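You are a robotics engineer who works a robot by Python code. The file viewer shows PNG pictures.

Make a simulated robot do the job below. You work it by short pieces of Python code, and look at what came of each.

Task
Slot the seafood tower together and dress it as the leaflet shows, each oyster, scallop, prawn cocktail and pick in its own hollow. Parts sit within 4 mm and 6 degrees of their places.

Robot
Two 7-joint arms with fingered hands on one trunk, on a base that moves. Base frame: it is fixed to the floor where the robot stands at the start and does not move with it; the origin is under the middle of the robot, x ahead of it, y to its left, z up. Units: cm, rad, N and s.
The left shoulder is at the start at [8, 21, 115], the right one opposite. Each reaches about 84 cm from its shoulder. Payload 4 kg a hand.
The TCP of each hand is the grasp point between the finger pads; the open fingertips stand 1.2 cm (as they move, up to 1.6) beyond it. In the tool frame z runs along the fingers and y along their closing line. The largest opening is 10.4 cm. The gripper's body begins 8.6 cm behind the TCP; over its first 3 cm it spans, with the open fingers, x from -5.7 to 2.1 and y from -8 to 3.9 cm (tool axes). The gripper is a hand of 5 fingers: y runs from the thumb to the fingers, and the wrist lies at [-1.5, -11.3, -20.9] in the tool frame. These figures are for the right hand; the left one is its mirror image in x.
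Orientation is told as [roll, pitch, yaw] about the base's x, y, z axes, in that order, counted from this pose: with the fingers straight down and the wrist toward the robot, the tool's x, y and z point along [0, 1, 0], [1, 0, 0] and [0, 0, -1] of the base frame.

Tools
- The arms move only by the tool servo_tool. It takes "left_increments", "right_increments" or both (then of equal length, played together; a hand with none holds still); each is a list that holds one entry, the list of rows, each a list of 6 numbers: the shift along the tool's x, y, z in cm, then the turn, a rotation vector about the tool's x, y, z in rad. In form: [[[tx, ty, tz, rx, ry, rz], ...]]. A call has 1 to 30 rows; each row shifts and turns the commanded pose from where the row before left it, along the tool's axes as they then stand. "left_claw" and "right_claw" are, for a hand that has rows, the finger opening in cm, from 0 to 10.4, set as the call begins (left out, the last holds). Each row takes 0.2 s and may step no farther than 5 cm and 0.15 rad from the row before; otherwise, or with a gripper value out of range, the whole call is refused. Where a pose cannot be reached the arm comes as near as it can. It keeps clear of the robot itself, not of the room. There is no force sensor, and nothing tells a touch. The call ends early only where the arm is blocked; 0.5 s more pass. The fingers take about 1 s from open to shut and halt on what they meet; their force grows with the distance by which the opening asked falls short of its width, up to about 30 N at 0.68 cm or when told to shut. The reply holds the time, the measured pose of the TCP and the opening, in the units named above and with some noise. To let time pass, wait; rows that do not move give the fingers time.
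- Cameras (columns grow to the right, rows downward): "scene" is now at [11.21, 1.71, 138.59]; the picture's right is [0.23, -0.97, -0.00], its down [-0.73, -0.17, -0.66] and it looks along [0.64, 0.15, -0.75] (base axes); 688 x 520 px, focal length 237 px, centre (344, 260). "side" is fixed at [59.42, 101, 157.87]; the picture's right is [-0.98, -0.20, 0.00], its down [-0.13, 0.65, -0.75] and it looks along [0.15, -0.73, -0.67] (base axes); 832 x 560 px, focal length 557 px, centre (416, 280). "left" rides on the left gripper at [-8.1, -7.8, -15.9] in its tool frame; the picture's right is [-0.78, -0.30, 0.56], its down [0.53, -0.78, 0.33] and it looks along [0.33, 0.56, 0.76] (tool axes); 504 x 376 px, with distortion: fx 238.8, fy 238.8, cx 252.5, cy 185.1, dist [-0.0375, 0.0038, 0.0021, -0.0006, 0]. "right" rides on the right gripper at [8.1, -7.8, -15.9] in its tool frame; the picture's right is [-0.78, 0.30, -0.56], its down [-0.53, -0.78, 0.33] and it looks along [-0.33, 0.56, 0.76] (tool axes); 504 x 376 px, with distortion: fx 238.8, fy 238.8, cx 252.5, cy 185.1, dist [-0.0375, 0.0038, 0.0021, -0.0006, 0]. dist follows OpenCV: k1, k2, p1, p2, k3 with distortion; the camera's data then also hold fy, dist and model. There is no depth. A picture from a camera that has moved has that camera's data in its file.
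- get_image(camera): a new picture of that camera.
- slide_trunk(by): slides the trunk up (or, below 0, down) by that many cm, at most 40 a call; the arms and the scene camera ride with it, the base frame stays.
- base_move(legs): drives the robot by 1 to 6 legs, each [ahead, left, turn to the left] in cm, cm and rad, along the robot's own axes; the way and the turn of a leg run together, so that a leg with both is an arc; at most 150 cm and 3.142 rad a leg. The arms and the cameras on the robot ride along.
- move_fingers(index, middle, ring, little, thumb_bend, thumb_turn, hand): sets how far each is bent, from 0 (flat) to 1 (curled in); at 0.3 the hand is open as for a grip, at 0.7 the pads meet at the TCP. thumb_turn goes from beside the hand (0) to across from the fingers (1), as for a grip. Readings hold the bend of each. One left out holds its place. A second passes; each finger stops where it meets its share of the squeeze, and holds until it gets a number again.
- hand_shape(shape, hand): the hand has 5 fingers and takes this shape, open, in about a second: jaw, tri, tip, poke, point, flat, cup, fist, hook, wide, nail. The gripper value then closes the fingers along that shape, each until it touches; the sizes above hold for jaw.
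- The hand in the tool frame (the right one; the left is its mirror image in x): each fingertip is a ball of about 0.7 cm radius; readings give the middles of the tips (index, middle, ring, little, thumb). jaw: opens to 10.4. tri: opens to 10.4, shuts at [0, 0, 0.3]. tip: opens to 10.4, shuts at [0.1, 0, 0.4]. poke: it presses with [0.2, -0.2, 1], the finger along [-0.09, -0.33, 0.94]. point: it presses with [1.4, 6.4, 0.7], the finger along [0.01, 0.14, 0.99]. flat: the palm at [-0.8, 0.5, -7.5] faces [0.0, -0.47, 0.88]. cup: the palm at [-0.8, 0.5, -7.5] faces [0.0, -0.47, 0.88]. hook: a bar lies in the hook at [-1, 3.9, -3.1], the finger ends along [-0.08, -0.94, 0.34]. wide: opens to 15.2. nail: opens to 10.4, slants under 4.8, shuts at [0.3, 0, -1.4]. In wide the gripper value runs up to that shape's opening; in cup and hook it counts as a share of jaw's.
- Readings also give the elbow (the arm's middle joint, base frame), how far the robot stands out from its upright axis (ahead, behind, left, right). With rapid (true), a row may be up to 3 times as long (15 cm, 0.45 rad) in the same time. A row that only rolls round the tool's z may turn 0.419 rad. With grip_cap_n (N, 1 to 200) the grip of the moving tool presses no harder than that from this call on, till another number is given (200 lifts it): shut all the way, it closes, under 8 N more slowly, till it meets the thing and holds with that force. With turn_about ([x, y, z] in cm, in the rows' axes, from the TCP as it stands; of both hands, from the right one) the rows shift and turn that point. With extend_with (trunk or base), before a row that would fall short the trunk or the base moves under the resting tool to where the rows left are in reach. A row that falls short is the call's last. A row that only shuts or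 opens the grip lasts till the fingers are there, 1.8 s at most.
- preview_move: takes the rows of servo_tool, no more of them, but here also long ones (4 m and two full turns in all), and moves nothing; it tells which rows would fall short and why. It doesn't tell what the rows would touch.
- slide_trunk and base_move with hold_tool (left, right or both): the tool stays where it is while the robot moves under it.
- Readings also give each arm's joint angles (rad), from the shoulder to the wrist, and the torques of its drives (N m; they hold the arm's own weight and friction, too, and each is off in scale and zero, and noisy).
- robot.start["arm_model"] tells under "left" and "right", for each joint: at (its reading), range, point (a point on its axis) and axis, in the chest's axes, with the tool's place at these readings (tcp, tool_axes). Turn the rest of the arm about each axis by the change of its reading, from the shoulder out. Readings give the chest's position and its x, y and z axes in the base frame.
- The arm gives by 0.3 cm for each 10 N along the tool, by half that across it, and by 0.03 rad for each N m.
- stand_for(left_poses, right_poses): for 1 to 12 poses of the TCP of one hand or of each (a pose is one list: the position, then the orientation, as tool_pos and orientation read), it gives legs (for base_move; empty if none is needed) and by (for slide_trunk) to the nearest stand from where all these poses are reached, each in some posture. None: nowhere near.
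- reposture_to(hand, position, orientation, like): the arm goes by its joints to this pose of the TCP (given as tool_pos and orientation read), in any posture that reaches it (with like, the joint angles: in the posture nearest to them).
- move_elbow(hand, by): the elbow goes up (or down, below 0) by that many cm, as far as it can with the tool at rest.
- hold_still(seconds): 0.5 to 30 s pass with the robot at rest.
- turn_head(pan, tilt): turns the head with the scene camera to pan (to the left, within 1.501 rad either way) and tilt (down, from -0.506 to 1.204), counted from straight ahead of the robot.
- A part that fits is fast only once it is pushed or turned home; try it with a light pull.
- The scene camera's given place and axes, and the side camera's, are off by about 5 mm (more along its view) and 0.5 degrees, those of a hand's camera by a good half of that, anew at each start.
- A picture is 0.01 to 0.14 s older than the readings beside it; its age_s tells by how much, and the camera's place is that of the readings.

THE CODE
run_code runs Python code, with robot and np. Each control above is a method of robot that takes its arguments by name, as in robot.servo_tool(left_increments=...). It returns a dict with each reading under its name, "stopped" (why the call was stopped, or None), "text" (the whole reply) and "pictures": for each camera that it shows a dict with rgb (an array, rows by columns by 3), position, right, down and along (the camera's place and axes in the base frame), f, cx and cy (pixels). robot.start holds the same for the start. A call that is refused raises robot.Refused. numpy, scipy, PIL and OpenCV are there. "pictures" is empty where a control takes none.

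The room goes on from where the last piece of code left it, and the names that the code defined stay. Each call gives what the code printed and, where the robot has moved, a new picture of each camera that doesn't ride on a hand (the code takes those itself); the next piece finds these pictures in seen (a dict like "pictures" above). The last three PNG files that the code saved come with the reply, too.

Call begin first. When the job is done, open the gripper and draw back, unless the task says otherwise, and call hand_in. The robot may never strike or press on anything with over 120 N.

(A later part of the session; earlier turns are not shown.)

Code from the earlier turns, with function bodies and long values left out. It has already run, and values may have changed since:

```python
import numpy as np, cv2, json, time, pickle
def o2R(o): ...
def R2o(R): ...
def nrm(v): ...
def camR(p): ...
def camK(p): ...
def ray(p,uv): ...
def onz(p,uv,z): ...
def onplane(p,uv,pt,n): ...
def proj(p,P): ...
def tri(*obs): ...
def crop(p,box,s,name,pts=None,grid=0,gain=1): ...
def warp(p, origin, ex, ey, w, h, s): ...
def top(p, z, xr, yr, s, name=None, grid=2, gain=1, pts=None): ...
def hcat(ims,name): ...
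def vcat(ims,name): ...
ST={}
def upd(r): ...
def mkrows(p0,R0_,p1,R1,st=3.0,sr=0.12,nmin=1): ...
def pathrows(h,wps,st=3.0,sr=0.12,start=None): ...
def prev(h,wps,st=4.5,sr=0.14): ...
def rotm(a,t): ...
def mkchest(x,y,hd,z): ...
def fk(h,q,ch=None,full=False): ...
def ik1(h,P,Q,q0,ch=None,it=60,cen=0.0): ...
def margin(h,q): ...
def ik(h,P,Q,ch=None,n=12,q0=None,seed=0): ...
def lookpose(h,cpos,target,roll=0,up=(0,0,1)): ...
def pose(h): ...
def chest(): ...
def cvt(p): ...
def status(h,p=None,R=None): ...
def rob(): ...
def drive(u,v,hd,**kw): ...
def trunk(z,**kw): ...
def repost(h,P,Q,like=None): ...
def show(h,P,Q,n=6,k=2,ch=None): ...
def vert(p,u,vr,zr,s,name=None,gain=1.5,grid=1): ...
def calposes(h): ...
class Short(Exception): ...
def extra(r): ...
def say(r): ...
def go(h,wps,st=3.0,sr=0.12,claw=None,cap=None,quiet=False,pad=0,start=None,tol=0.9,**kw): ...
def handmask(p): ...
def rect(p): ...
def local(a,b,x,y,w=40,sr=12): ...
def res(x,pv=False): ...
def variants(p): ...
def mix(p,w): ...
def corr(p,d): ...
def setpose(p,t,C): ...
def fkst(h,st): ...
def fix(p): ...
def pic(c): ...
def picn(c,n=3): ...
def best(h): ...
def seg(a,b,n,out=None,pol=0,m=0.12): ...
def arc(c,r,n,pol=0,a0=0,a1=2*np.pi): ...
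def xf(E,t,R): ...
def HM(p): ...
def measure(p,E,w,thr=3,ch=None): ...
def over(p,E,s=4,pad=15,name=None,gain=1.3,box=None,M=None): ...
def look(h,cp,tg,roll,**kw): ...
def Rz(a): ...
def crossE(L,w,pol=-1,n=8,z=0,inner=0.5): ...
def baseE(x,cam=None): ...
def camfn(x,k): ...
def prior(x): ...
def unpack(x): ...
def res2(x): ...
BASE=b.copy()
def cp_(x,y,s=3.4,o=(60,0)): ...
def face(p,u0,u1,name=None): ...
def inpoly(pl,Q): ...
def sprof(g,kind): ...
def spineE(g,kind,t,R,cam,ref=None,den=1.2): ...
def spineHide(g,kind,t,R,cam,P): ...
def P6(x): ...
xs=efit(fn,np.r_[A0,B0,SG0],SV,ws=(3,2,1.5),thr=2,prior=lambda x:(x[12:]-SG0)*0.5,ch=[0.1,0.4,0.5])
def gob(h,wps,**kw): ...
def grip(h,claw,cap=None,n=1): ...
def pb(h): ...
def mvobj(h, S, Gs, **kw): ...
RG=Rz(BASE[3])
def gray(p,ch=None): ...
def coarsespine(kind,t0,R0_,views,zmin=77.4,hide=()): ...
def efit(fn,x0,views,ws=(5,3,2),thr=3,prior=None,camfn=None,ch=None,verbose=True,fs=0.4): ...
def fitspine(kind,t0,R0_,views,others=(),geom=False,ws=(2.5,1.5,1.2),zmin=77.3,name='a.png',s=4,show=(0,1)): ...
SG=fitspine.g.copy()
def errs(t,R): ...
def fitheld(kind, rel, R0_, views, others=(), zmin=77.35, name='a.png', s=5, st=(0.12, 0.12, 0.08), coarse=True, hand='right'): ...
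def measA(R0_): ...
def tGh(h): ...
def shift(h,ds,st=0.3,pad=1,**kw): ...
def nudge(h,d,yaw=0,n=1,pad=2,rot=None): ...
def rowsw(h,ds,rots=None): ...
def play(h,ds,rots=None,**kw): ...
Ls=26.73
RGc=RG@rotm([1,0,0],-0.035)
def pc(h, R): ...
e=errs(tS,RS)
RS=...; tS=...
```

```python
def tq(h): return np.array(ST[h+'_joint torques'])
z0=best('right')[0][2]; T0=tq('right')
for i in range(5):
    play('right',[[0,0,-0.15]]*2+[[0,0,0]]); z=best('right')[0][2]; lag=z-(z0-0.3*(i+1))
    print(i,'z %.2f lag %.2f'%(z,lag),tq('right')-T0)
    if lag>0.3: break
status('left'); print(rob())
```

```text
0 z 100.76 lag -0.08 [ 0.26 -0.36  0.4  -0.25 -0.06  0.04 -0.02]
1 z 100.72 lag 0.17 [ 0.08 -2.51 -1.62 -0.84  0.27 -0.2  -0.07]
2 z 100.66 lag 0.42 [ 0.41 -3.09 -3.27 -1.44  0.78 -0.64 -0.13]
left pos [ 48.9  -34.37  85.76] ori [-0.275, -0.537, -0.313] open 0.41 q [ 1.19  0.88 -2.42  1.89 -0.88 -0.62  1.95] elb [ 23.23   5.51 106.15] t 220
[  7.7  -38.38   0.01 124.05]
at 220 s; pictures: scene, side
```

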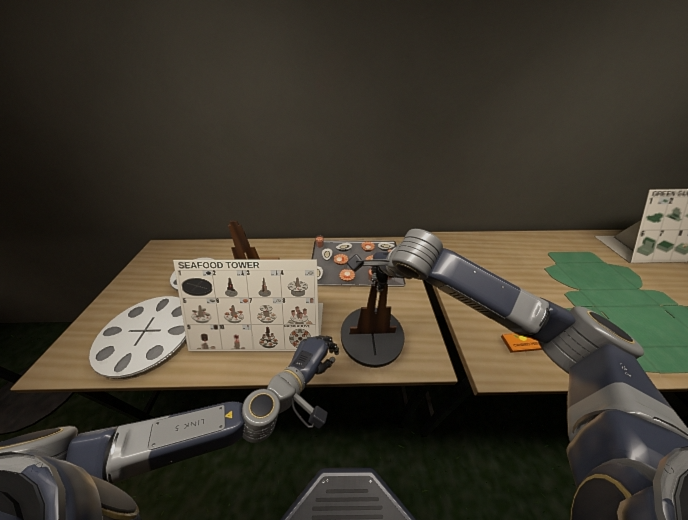

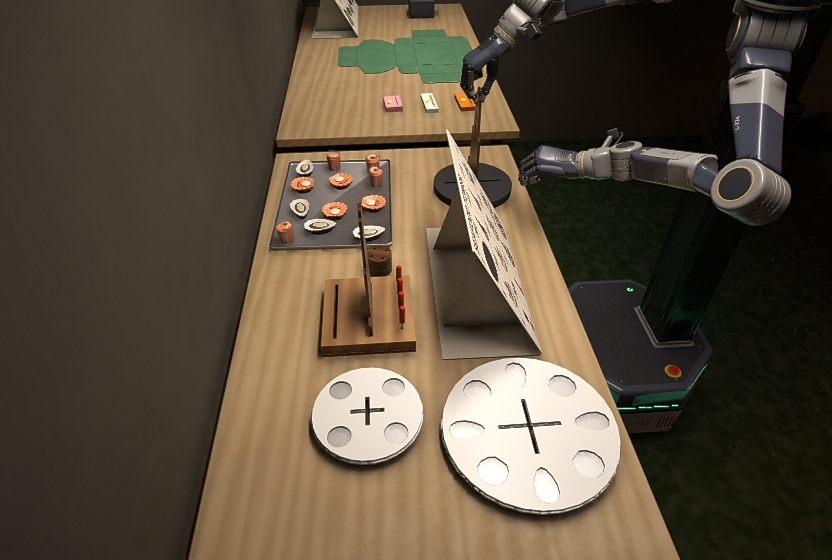

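```python
play('right',[[0,0,0.15]]*2+[[0,0,0]]); pb('right'); print(tq('right')-T0)
tS,RS=measA(RG)
grip('right',1.0,n=4)
grip('right',2.0,n=5)
VV=[picn('right',2),picn('left',2)]
tS,RS=fitspine('A',tS,RS,VV,s=5,ws=(4,2.5,1.5))
```

```text
right best [ 60.63 -46.74 100.72] [0.0259, 0.0072, 0.1056]
[ 0.67 -2.22 -1.28  0.21  0.27 -0.22  0.  ]
fit n [168, 145] mad [0.15 0.14]
top [ 60.53 -46.79 102.7 ] bottom [ 60.51 -46.81  75.97] rot [-0.0005, 0.0007, 0.0174] dt [-0.01 -0.03 -0.01] cam [1.57 1.57]
err [ 0.01 -0.11 -0.05 -1.36 -1.36]
right open 1.01 tips [[0.89, 1.18, 0.39], [-0.81, 1.18, 0.4], [-2.54, -0.72, -5.55], [-3.68, -0.82, -6.21], [0.0, -1.23, 0.36]] bend [0.65, 0.66, 0.96, 0.96, 0.66, 1.0]
right open 1.89 tips [[0.89, 1.65, 0.34], [-0.8, 1.63, 0.39], [-2.54, -0.72, -5.55], [-3.63, -0.88, -6.22], [0.04, -1.77, 0.33]] bend [0.62, 0.62, 0.95, 0.96, 0.63, 1.0]
fit n [135, 125] mad [0.14 0.14]
top [ 60.5  -46.84 102.71] bottom [ 60.48 -46.78  75.98] rot [0.0023, 0.0009, 0.0192] cam [1.38 1.82]
at 225 s; pictures: scene, side, a.png
```

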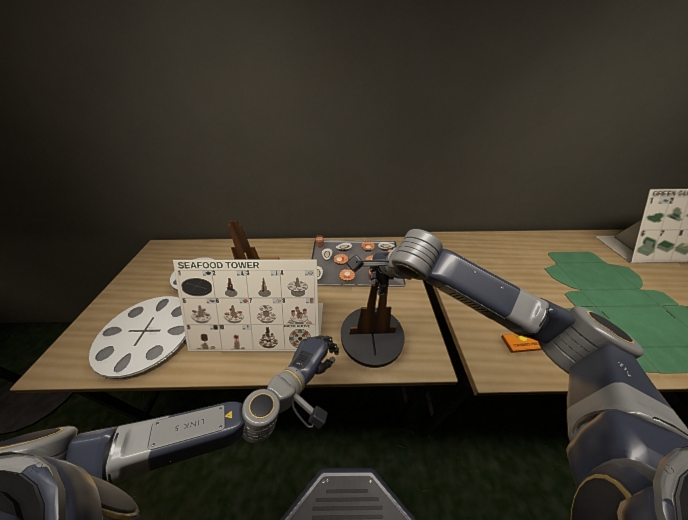

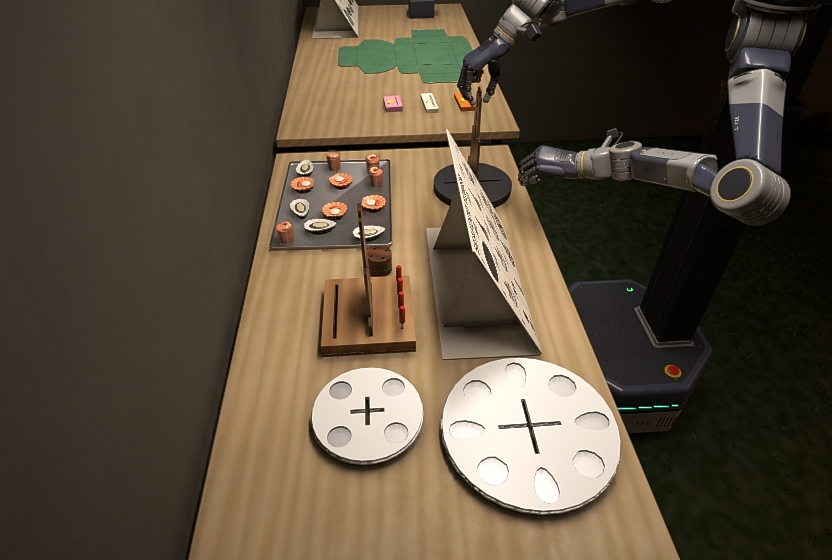

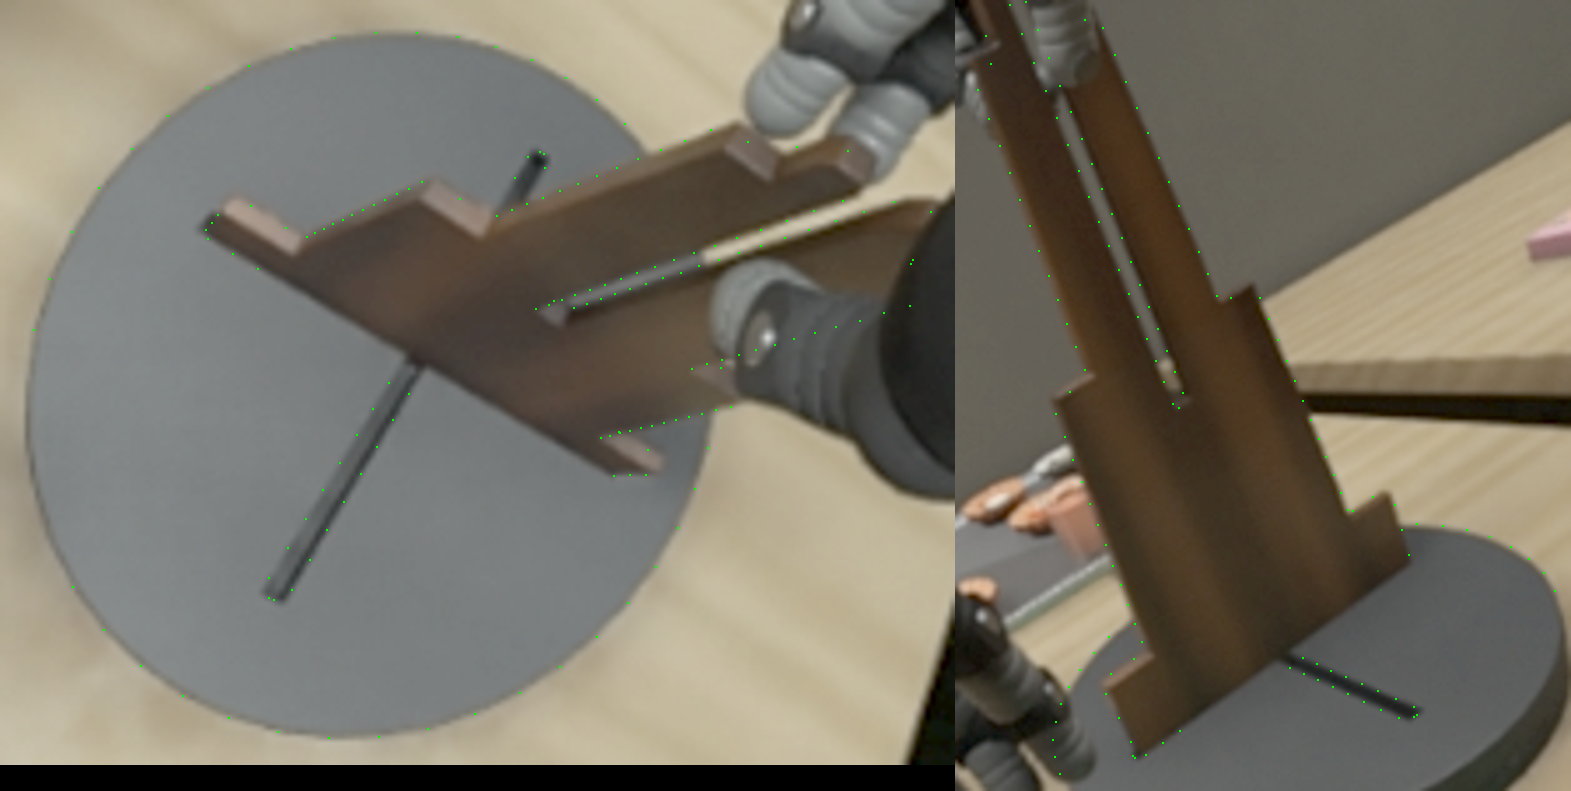

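```python
tA_,RA_=tS.copy(),RS.copy()
grip('right',3.5,n=4)
t,R=pose('right'); go('right',[(t+[0,0,8],R)],st=1.5,pad=1)
go('right',[([58,-58,116],o2R([0.1,-0.1,0.3]))],st=3)
go('left',[([44,-24,98],o2R([-0.25,-0.4,-0.45])),([48,-5,112],o2R([-0.1,-0.2,-0.3]))],st=3)
say(robot.hand_shape(shape='tip',hand='right'))
for c_ in (4.4,6.5):
    grip('right',c_,n=5)
for rv in (12,20,28):
  for zc in (128,136):
    ch=mkchest(26,rv,0,zc); print(rv,zc,end=' ')
    show('right',np.array([88.6,0.6,100]),o2R([0,0,np.pi/2]),n=3,k=1,ch=ch)
for zc in (128,136,144):
  for z in (100,128):
    print(zc,end=' '); show('right',np.array([60.5,-46.8,z]),o2R([0,0,0.03]),n=1,k=1,ch=mkchest(6,-40,0,zc))
```

```text
right open 3.35 tips [[0.96, 2.42, 0.43], [-0.82, 2.51, 0.36], [-2.54, -0.72, -5.55], [-3.63, -0.88, -6.22], [-0.03, -2.55, 0.29]] bend [0.56, 0.56, 0.95, 0.96, 0.57, 1.0]
right pos [ 60.66 -46.7  108.67] ori [0.026, 0.009, 0.107] open 3.35 err [ 0.06 -0.02  0.12] 0.000 q [ 0.53  1.38 -1.18  1.74  0.9  -1.6   0.93] elb [ 39.92 -75.73 116.92] t 228
right pos [ 58.04 -58.06 115.89] ori [0.097, -0.102, 0.3] open 3.35 err [ 0.04 -0.06 -0.11] 0.004 q [ 0.93  1.35 -0.91  1.85  1.23 -1.55  0.45] elb [ 31.9  -83.42 116.27] t 229
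>> left hand out of reach, approached as far as the arm can: row 8 (row 8: the arm would meet the robot's body; short by 0.6 cm and 0.0 rad)
left pos [ 44.9  -19.77 101.12] ori [-0.224, -0.355, -0.417] open 0.41 err [ -3.1  -14.77 -10.88] 0.247 q [ 1.57  1.8  -2.14  2.32 -0.43 -0.1   2.08] elb [ 13.48  11.33 131.96] t 231
Traceback (most recent call last):
  File "code63", line 6, in <module>
    go('left',[([44,-24,98],o2R([-0.25,-0.4,-0.45])),([48,-5,112],o2R([-0.1,-0.2,-0.3]))],st=3)
    ~~^^^^^^^^^^^^^^^^^^^^^^^^^^^^^^^^^^^^^^^^^^^^^^^^^^^^^^^^^^^^^^^^^^^^^^^^^^^^^^^^^^^^^^^^^
Short: fell short
at 231 s; pictures: scene, side
```

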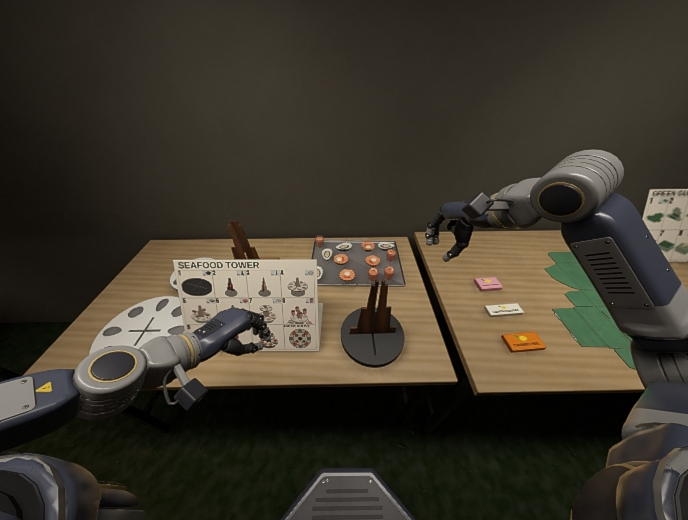

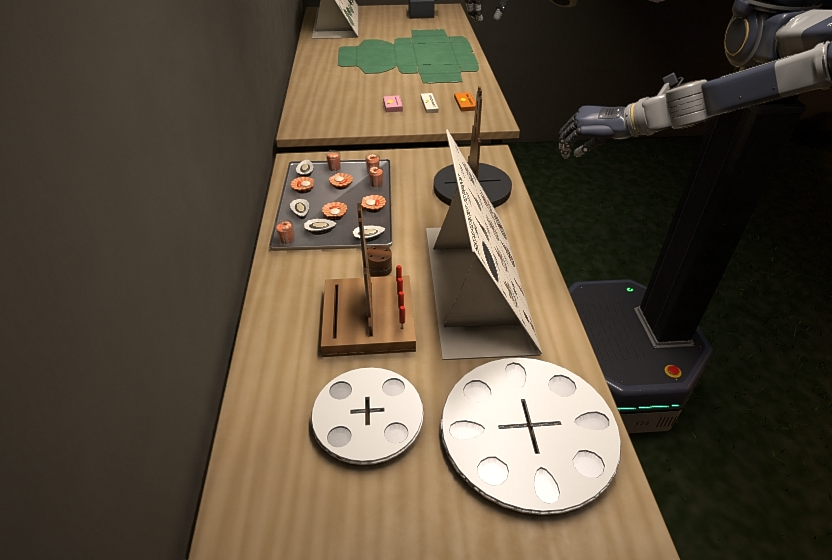

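```python
QN=np.array([1.2,1.35,-1.25,1.7,1.55,-1.1,0.1])
def home(h,z=-12,out=30,fw=47):
    s=1 if h=='left' else -1; x,y,a,zc=rob(); P=np.array([x,y,zc])+Rz(a)@[fw,s*out,z]; Q=Rz(a)@o2R([-0.1*s,-0.2,-0.3*s])
    q,e=ik1(h,P,Q,QN); repost(h,P,Q,like=q)
home('left')
say(robot.hand_shape(shape='tip',hand='right'))
for c_ in (4.4,6.5):
    grip('right',c_,n=5)
for rv in (12,20,28):
  for zc in (128,136):
    ch=mkchest(26,rv,0,zc); print(rv,zc,end=' ')
    show('right',np.array([88.6,0.6,100]),o2R([0,0,np.pi/2]),n=3,k=1,ch=ch)
for zc in (128,136,144):
  for z in (100,128):
    print(zc,end=' '); show('right',np.array([60.5,-46.8,z]),o2R([0,0,0.03]),n=1,k=1,ch=mkchest(6,-40,0,zc))
```

```text
left pos [ 54.62  -8.17 111.95] ori [-0.104, -0.197, -0.299] open 0.41 err [-0.07 -0.02  0.02] 0.007 q [ 1.45  1.35 -1.15  1.91  1.5  -1.19  0.12] elb [ 17.01  11.73 116.32] t 234
right open 4.31 tips [[-0.03, 2.76, 0.38], [-0.97, -0.31, -4.66], [-2.53, -0.73, -5.47], [-3.63, -0.88, -6.22], [-0.03, -3.03, 0.32]] bend [0.53, 0.93, 0.95, 0.96, 0.54, 1.0]
right open 6.34 tips [[0.01, 3.88, 0.4], [-0.97, -0.31, -4.66], [-2.53, -0.73, -5.47], [-3.63, -0.88, -6.22], [0.14, -4.18, 0.27]] bend [0.45, 0.93, 0.95, 0.96, 0.46, 1.0]
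12 128 [ 88.6   0.6 100. ] [0.   0.   1.57] m0.49 q[ 0.3   1.45 -1.61  0.53 -0.95  1.33  1.68] e[ 61.58 -19.55 124.56]
12 136 [ 88.6   0.6 100. ] [0.   0.   1.57] m0.31 q[ 0.21  1.3  -1.59  0.34 -0.97  1.28  1.53] e[ 61.61 -16.91 128.29]
20 128 [ 88.6   0.6 100. ] [0.   0.   1.57] m0.40 q[ 0.39  1.45 -1.61  0.44 -0.93  1.44  1.53] e[ 60.45 -14.14 124.6 ]
20 136 [ 88.6   0.6 100. ] [0.   0.   1.57] m0.18 q[ 0.28  1.31 -1.58  0.21 -0.97  1.41  1.37] e[ 60.97 -10.92 128.37]
28 128 [ 88.6   0.6 100. ] [0.   0.   1.57] m0.10 q[ 0.37  1.45 -1.58  0.13 -0.95  1.62  1.31] e[ 60.69  -5.63 124.5 ]
28 136 [ 88.6   0.6 100. ] [0.   0.   1.57] 
128 [ 60.5 -46.8 100. ] [0.   0.   0.03] m0.66 q[ 0.5   1.23 -1.51  1.63  0.66 -1.35  1.12] e[ 37.53 -76.18 117.98]*
128 [ 60.5 -46.8 128. ] [0.   0.   0.03] m0.28 q[ 0.42  1.88 -1.16  1.42  1.28 -1.66  0.94] e[ 39.25 -74.2  136.62]*
136 [ 60.5 -46.8 100. ] [0.   0.   0.03] m0.74 q[ 0.5   0.9  -1.44  1.53  0.37 -1.27  0.99] e[ 33.28 -73.87 117.31]*
136 [ 60.5 -46.8 128. ] [0.   0.   0.03] m0.41 q[ 0.47  1.76 -1.29  1.57  1.19 -1.54  1.05] e[ 39.23 -75.91 141.14]*
144 [ 60.5 -46.8 100. ] [0.   0.   0.03] m0.91 q[ 0.48  0.68 -1.38  1.36  0.17 -1.09  0.91] e[ 29.37 -71.22 120.58]*
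144 [ 60.5 -46.8 128. ] [0.   0.   0.03] m0.55 q[ 0.49  1.61 -1.43  1.65  1.04 -1.42  1.14] e[ 39.22 -76.73 145.07]*
at 239 s; pictures: scene, side
```

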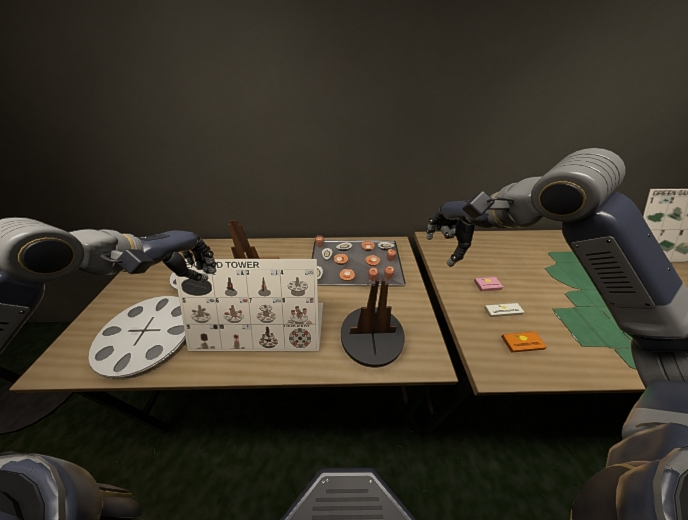

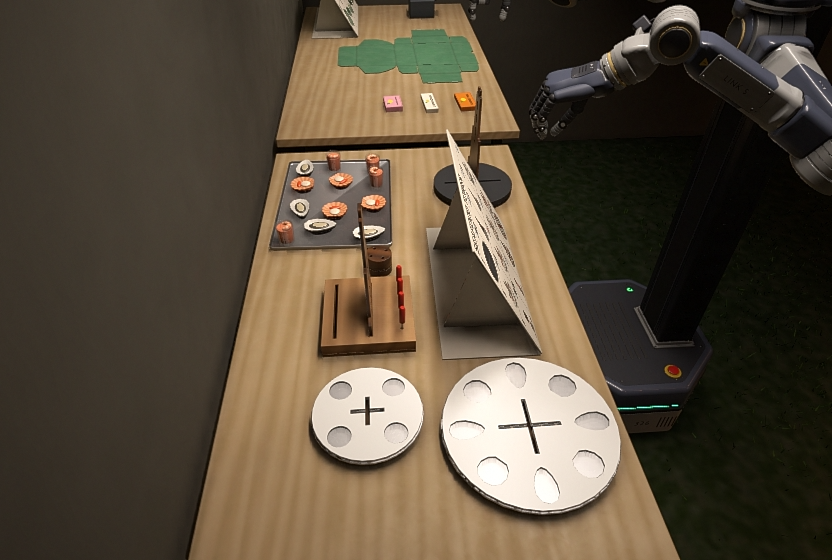

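```python
trunk(134)
drive(8,10,0); drive(32,10,0)
status('left'); status('right')
Qb=o2R([0,0,np.pi/2+0.01])
prev('right',[([88.6,0.6,112],Qb)])
go('right',[([86,-4,116],o2R([0,-0.05,1.0])),([88.6,0.6,110],Qb)],pad=2)
p=picn('right'); over(p,spineE(SG,'B',*P6(xs[6:12]),p['position']),4,name='a.png',box=(100,100,350,376))
```

```text
robot [  7.78 -38.43   0.01 134.03]
robot [  8.11   9.41   0.   134.12]
robot [ 32.31  10.21   0.   134.01]
left pos [ 79.37  40.34 122.01] ori [-0.102, -0.197, -0.298] open 0.41 q [ 1.45  1.34 -1.15  1.91  1.49 -1.19  0.12] elb [ 41.69  60.11 126.35] t 247
right pos [ 82.47  -9.24 126.02] ori [0.1, -0.099, 0.298] open 6.34 q [ 0.93  1.35 -0.91  1.85  1.24 -1.55  0.45] elb [ 55.88 -35.17 126.25] t 247
10 rows: every row is in reach
right fingertips at the last pose, as now bent (base frame): [[84.1, 27.8, 111.7], [86.2, 23.9, 116.8], [87.8, 24.1, 117.6], [88.9, 24.2, 118.3], [86.3, 20.1, 111.8]]
right pos [ 88.62   0.64 110.21] ori [-0.002, -0.001, 1.582] open 6.34 err [0.02 0.04 0.21] 0.003 q [ 0.46  1.24 -1.08  1.05  1.6  -1.5  -1.1 ] elb [ 64.33 -24.86 123.44] t 250
at 250 s; pictures: scene, side, a.png
```

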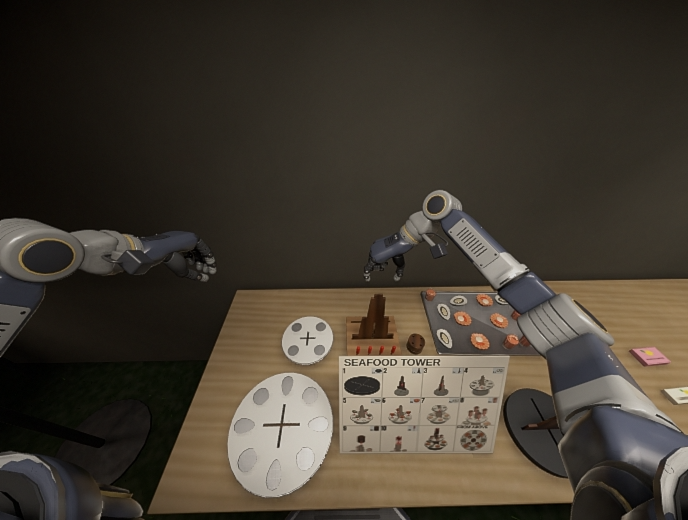

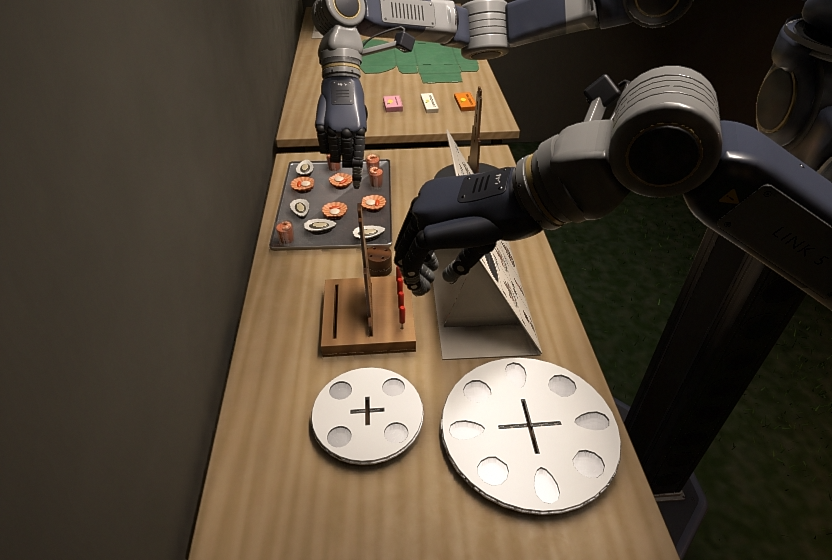

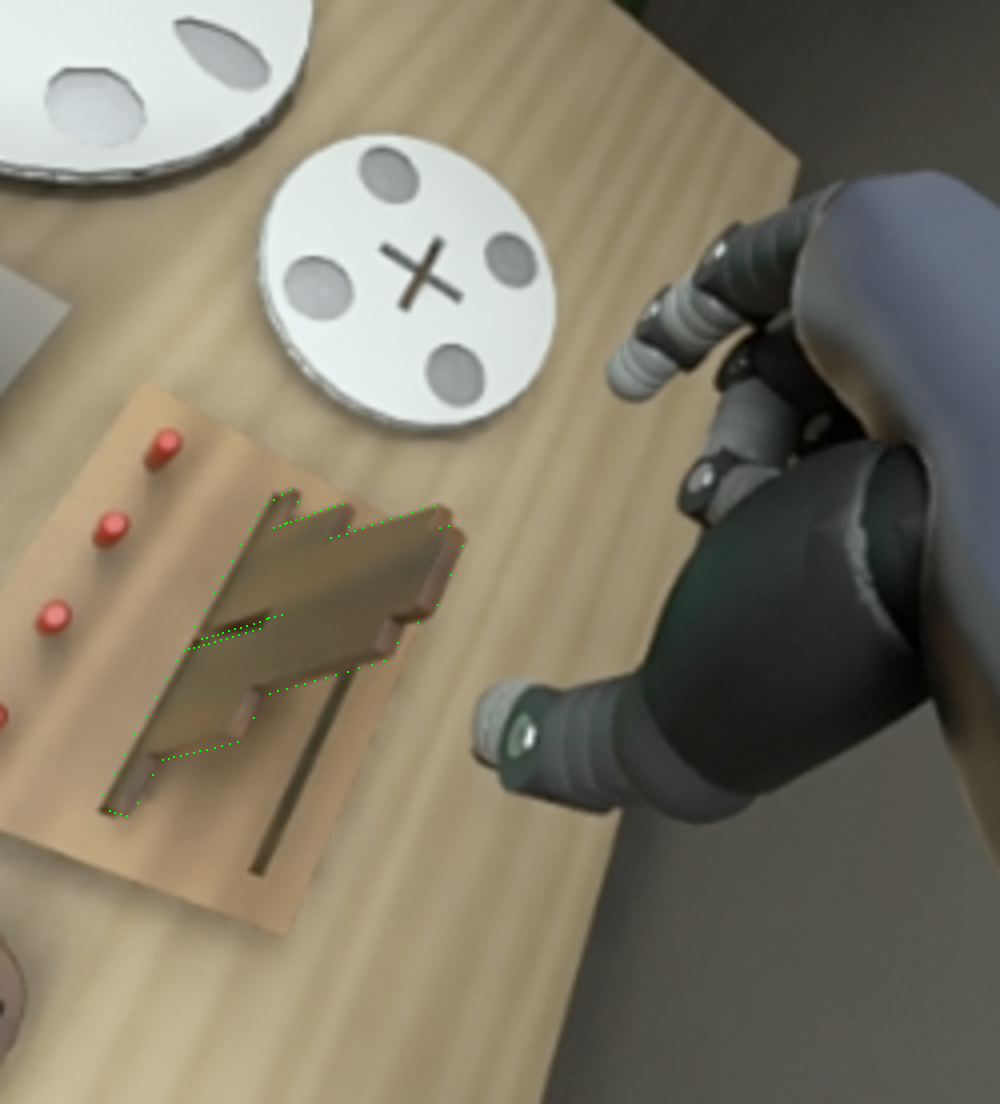

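```python
tB,RB=P6(xs[6:12]); gp=tB-RB[:,2]*3.0; print(gp)
gob('right',[([gp[0],gp[1]+0.1,104],Qb)],st=1.5,pad=1,quiet=True)
gob('right',[([gp[0],gp[1]+0.1,100.35],Qb)],st=1,pad=2); t,R=pb('right')
grip('right',5.3,n=4)
p=picn('right'); d=picn('side'); s=picn('scene')
tips=np.array([t+R@np.array(f) for f in ST['right_fingertips']]); print(tips[[0,4]])
E=spineE(SG,'B',tB,RB,p['position'])
hcat([over(p,np.vstack([E[:,:3],tips]),6,box=(180,160,310,290)),crop(d,(335,170,395,250),9,None,gain=1.6),],'a.png')
crop(s,(350,270,410,330),12,'b.png',gain=1.6)
```

```text
[88.58  0.63 99.97]
right pos [ 88.53   0.74 100.32] ori [-0.001, 0.001, 1.579] open 6.34 err [-0.06  0.01 -0.03] 0.002 q [ 0.44  1.08 -1.13  0.95  1.53 -1.37 -1.24] elb [ 62.82 -23.26 119.06] t 253
right best [ 88.56   0.79 100.33] [-0.0003, 0.0009, 1.5794]
right open 5.24 tips [[0.01, 3.27, 0.4], [-0.97, -0.31, -4.66], [-2.53, -0.73, -5.47], [-3.63, -0.81, -6.2], [0.03, -3.51, 0.28]] bend [0.49, 0.93, 0.95, 0.96, 0.5, 1.0]
[[ 88.52   4.06  99.93]
 [ 88.56  -2.72 100.05]]
at 254 s; pictures: scene, side, a.png, b.png
```

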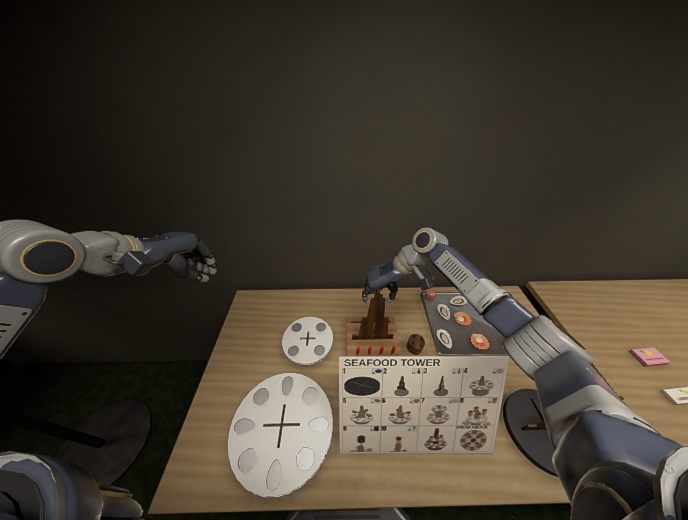

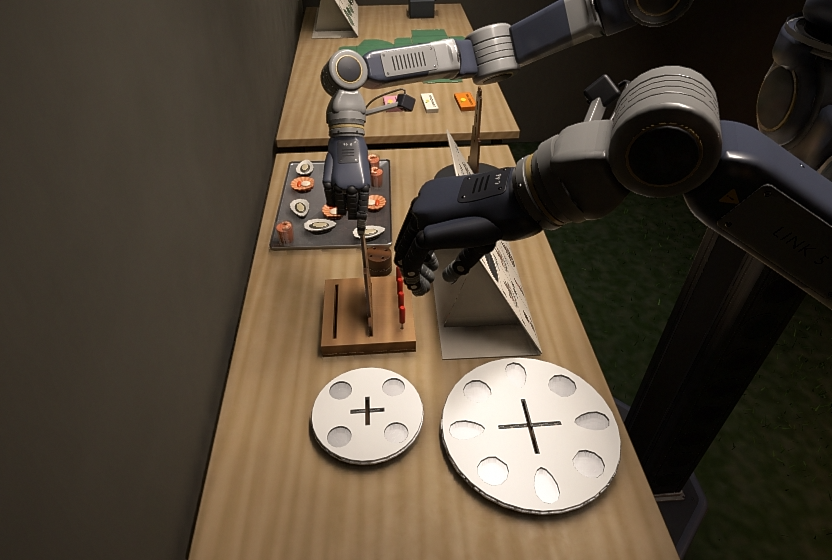

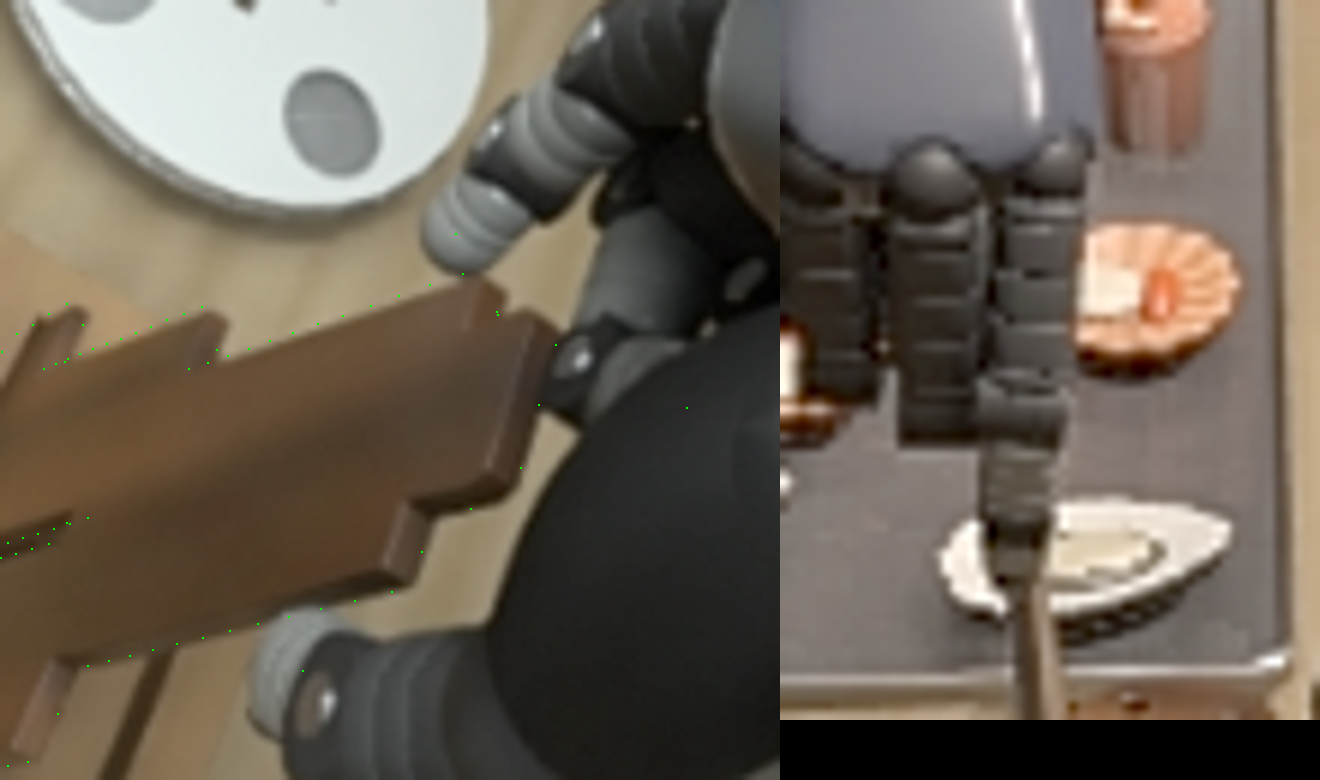

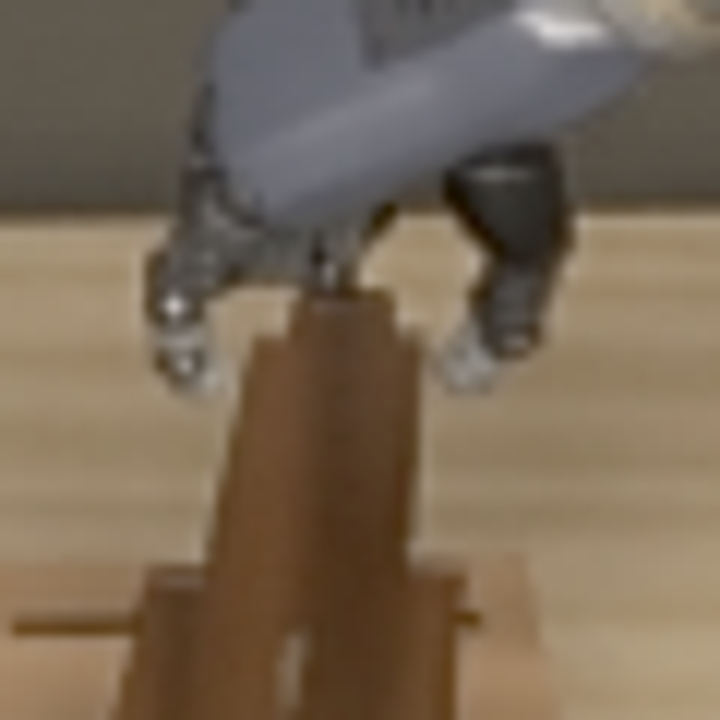

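```python
grip('right',0,cap=14); say(robot.hold_still(seconds=1.0))
p0=picn('right'); print(ST['right_opening'],ST['right_fingertips'])
play('right',[[0,0,0.25]]*4+[[0,0,0]]*4); say(robot.hold_still(seconds=2.0))
p1=picn('right'); print(ST['right_opening'],ST['right_fingertips'])
relB=p0['tool'][1].T@(tB-p0['tool'][0]); relBR=p0['tool'][1].T@RB; print(relB)
hcat([over(p,spineE(SG,'B',p['tool'][0]+p['tool'][1]@relB,p['tool'][1]@relBR,p['position']),4.5,box=(120,160,310,320)) for p in (p0,p1)],'a.png')
```

```text
right open 4.03 tips [[0.03, 2.54, 0.37], [-0.91, -0.34, -5.29], [-2.46, -0.71, -6.18], [-3.58, -0.66, -6.65], [0.0, -2.93, 0.3]] bend [0.55, 0.97, 0.99, 1.0, 0.54, 1.0]
4.02 [[0.03, 2.54, 0.37], [-0.84, -0.33, -5.89], [-2.48, -0.4, -6.52], [-3.73, -0.5, -7.07], [0.0, -2.93, 0.3]]
3.97 [[0.03, 2.54, 0.37], [-0.84, -0.33, -5.89], [-2.46, -0.39, -6.61], [-3.73, -0.5, -7.07], [0.0, -2.93, 0.3]]
[-0.1  -0.14 -2.62]
at 261 s; pictures: scene, side, a.png
```

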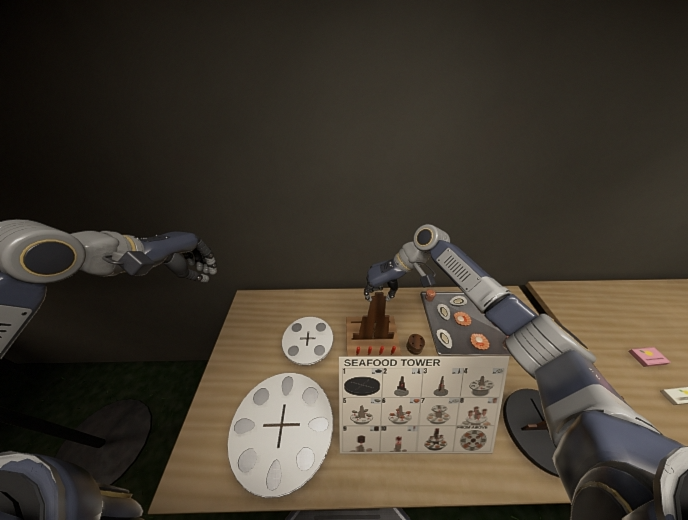

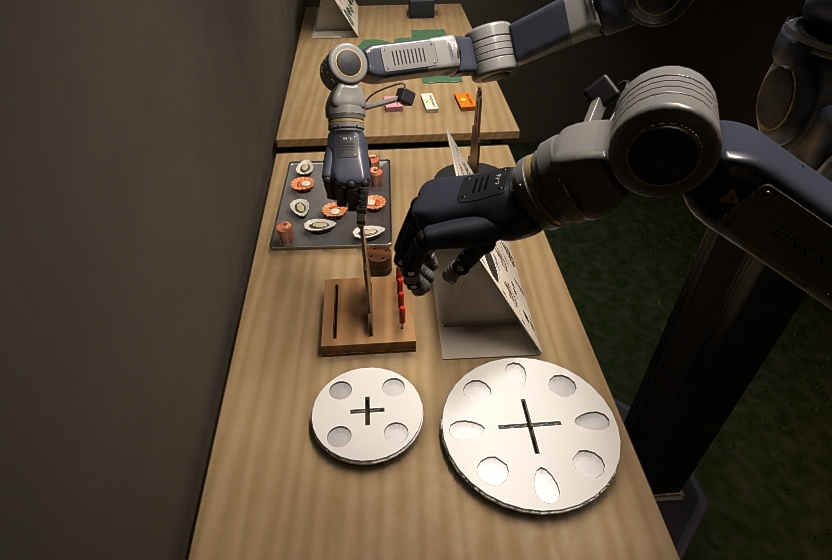

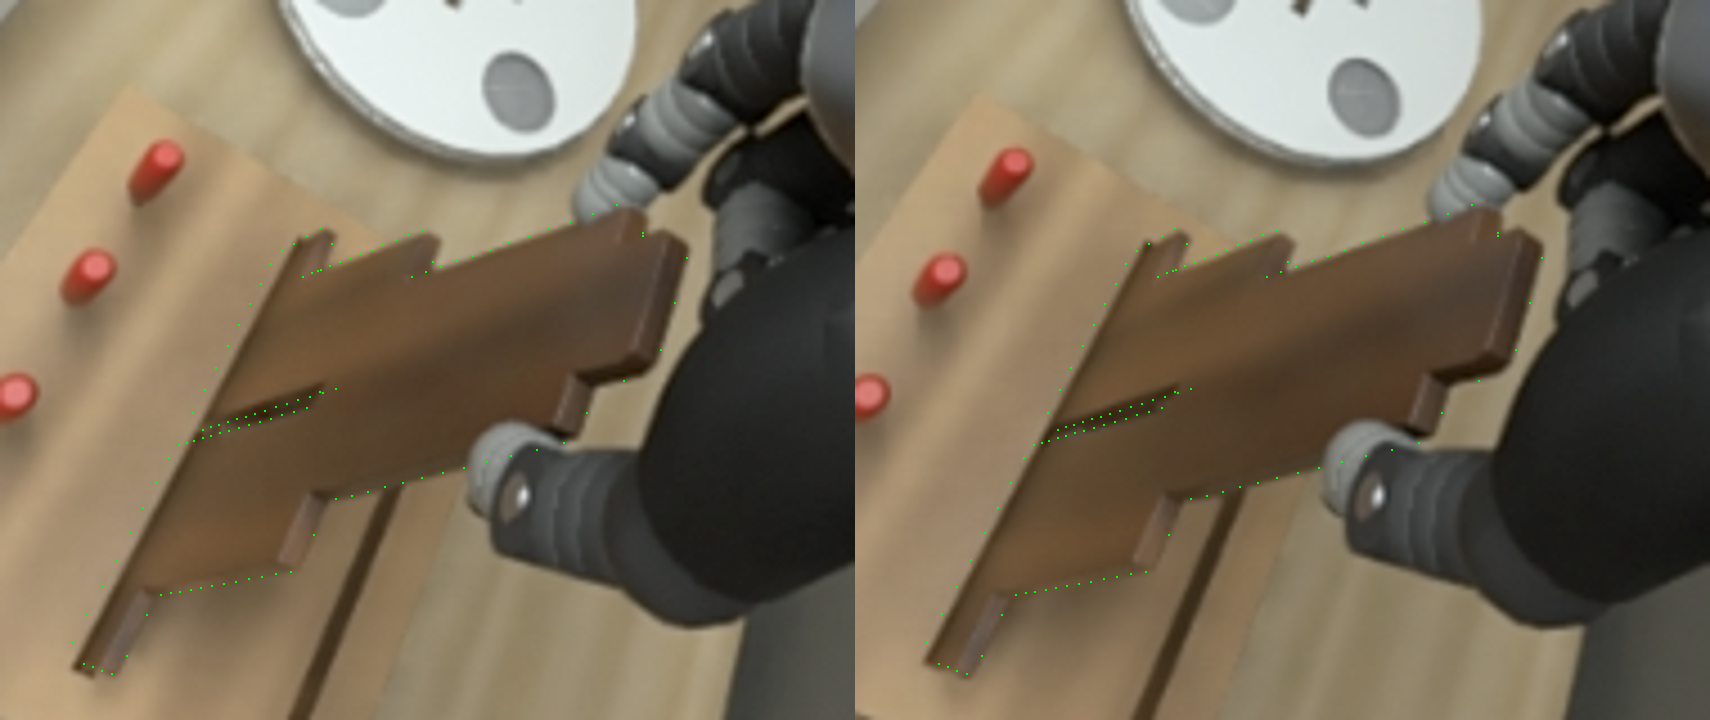

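```python
t,R=pose('right'); go('right',[(t+[0,0,2],R)],st=0.5,quiet=True)
go('right',[(t+[0,0,12],R)],st=1.5,pad=2); print(ST['right_opening'])
trunk(144)
t,R=pose('right')
go('right',[([87,0,127],o2R([0,0,1.3])),([84,-2,133],o2R([0,0,0.03]))],st=1.5,sr=0.07,pad=3); print(ST['right_opening'])
p=picn('right'); over(p,spineE(SG,'B',p['tool'][0]+p['tool'][1]@relB,p['tool'][1]@relBR,p['position']),4.5,box=(110,160,310,330),name='a.png')
```

```text
right pos [ 88.52   0.7  113.26] ori [-0.001, 0.001, 1.581] open 3.97 err [-0.02 -0.03 -0.06] 0.002 q [ 0.45  1.29 -1.03  1.05  1.62 -1.55 -1.05] elb [ 64.84 -24.76 124.81] t 264
3.97
robot [ 32.29  10.27   0.   144.04]
right pos [ 84.08  -1.97 133.18] ori [-0.003, 0.001, 0.029] open 3.96 err [0.08 0.03 0.18] 0.003 q [ 0.61  1.49 -1.11  1.78  1.   -1.7   0.95] elb [ 63.53 -29.12 140.51] t 271
3.96
at 271 s; pictures: scene, side, a.png
```

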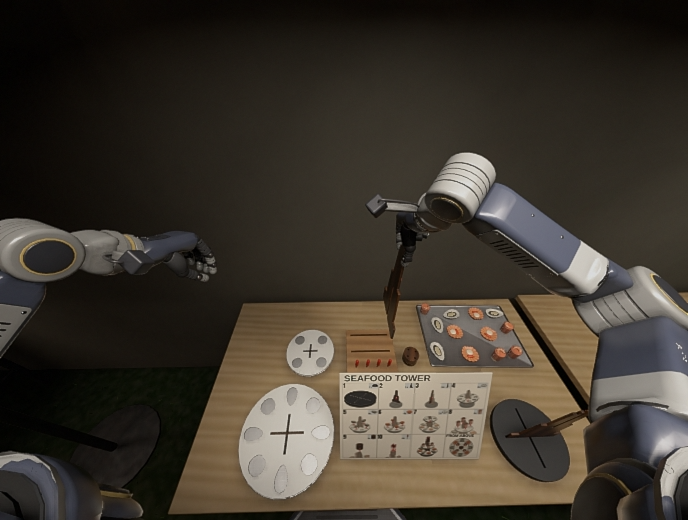

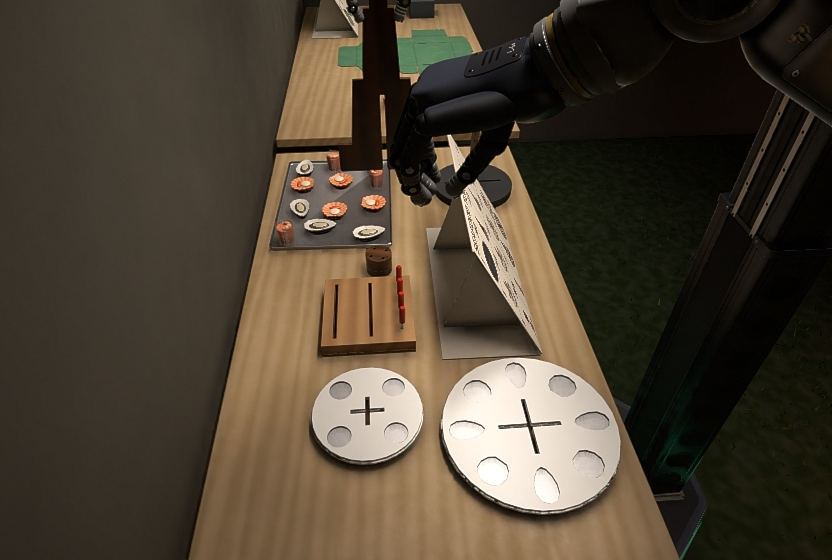

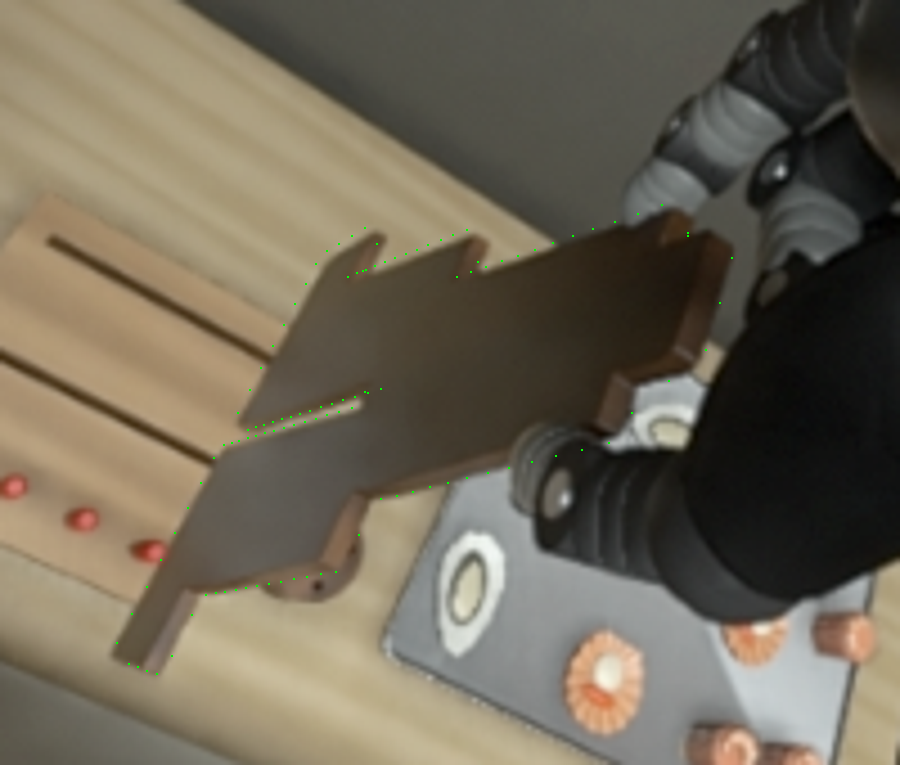

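```python
drive(8,10,0); drive(8,-38,0); status('right'); print(ST['right_opening'])
trunk(136,hold_tool='right')
for cp,tg,roll in (([36,-27,122],[62,-38,104],0.5),([40,-22,122],[63,-39,104],0.4),([34,-30,118],[60,-38,104],0.6)):
    P,Q=lookpose('left',np.array(cp,float),np.array(tg,float),roll); show('left',P,Q,n=1)
```

```text
robot [  7.96  10.03   0.   144.05]
robot [  8.51 -37.47   0.01 144.01]
right pos [ 60.37 -49.65 133.19] ori [-0.003, 0.002, 0.037] open 3.91 q [ 0.61  1.49 -1.11  1.78  1.   -1.7   0.95] elb [ 39.62 -77.3  140.82] t 277
3.91
robot [  8.53 -37.93   0.01 136.26]
[ 49.86 -31.24 108.99] [-0.29 -0.41 -0.52] m0.44 q[ 1.38  0.89 -1.91  2.12  0.77 -0.6   0.36] e[ 18.52   6.86 117.77]*
[ 52.29 -29.63 108.96] [-0.38 -0.42 -0.67] m0.53 q[ 1.33  0.57 -1.5   1.89  1.32 -0.99 -0.39] e[ 17.73  -0.74 110.83]*
[ 49.47 -32.87 106.52] [-0.18 -0.48 -0.52] m0.44 q[ 1.35  0.89 -2.13  2.13  0.12 -0.51  0.84] e[ 19.54   6.99 118.11]*
at 279 s; pictures: scene, side
```

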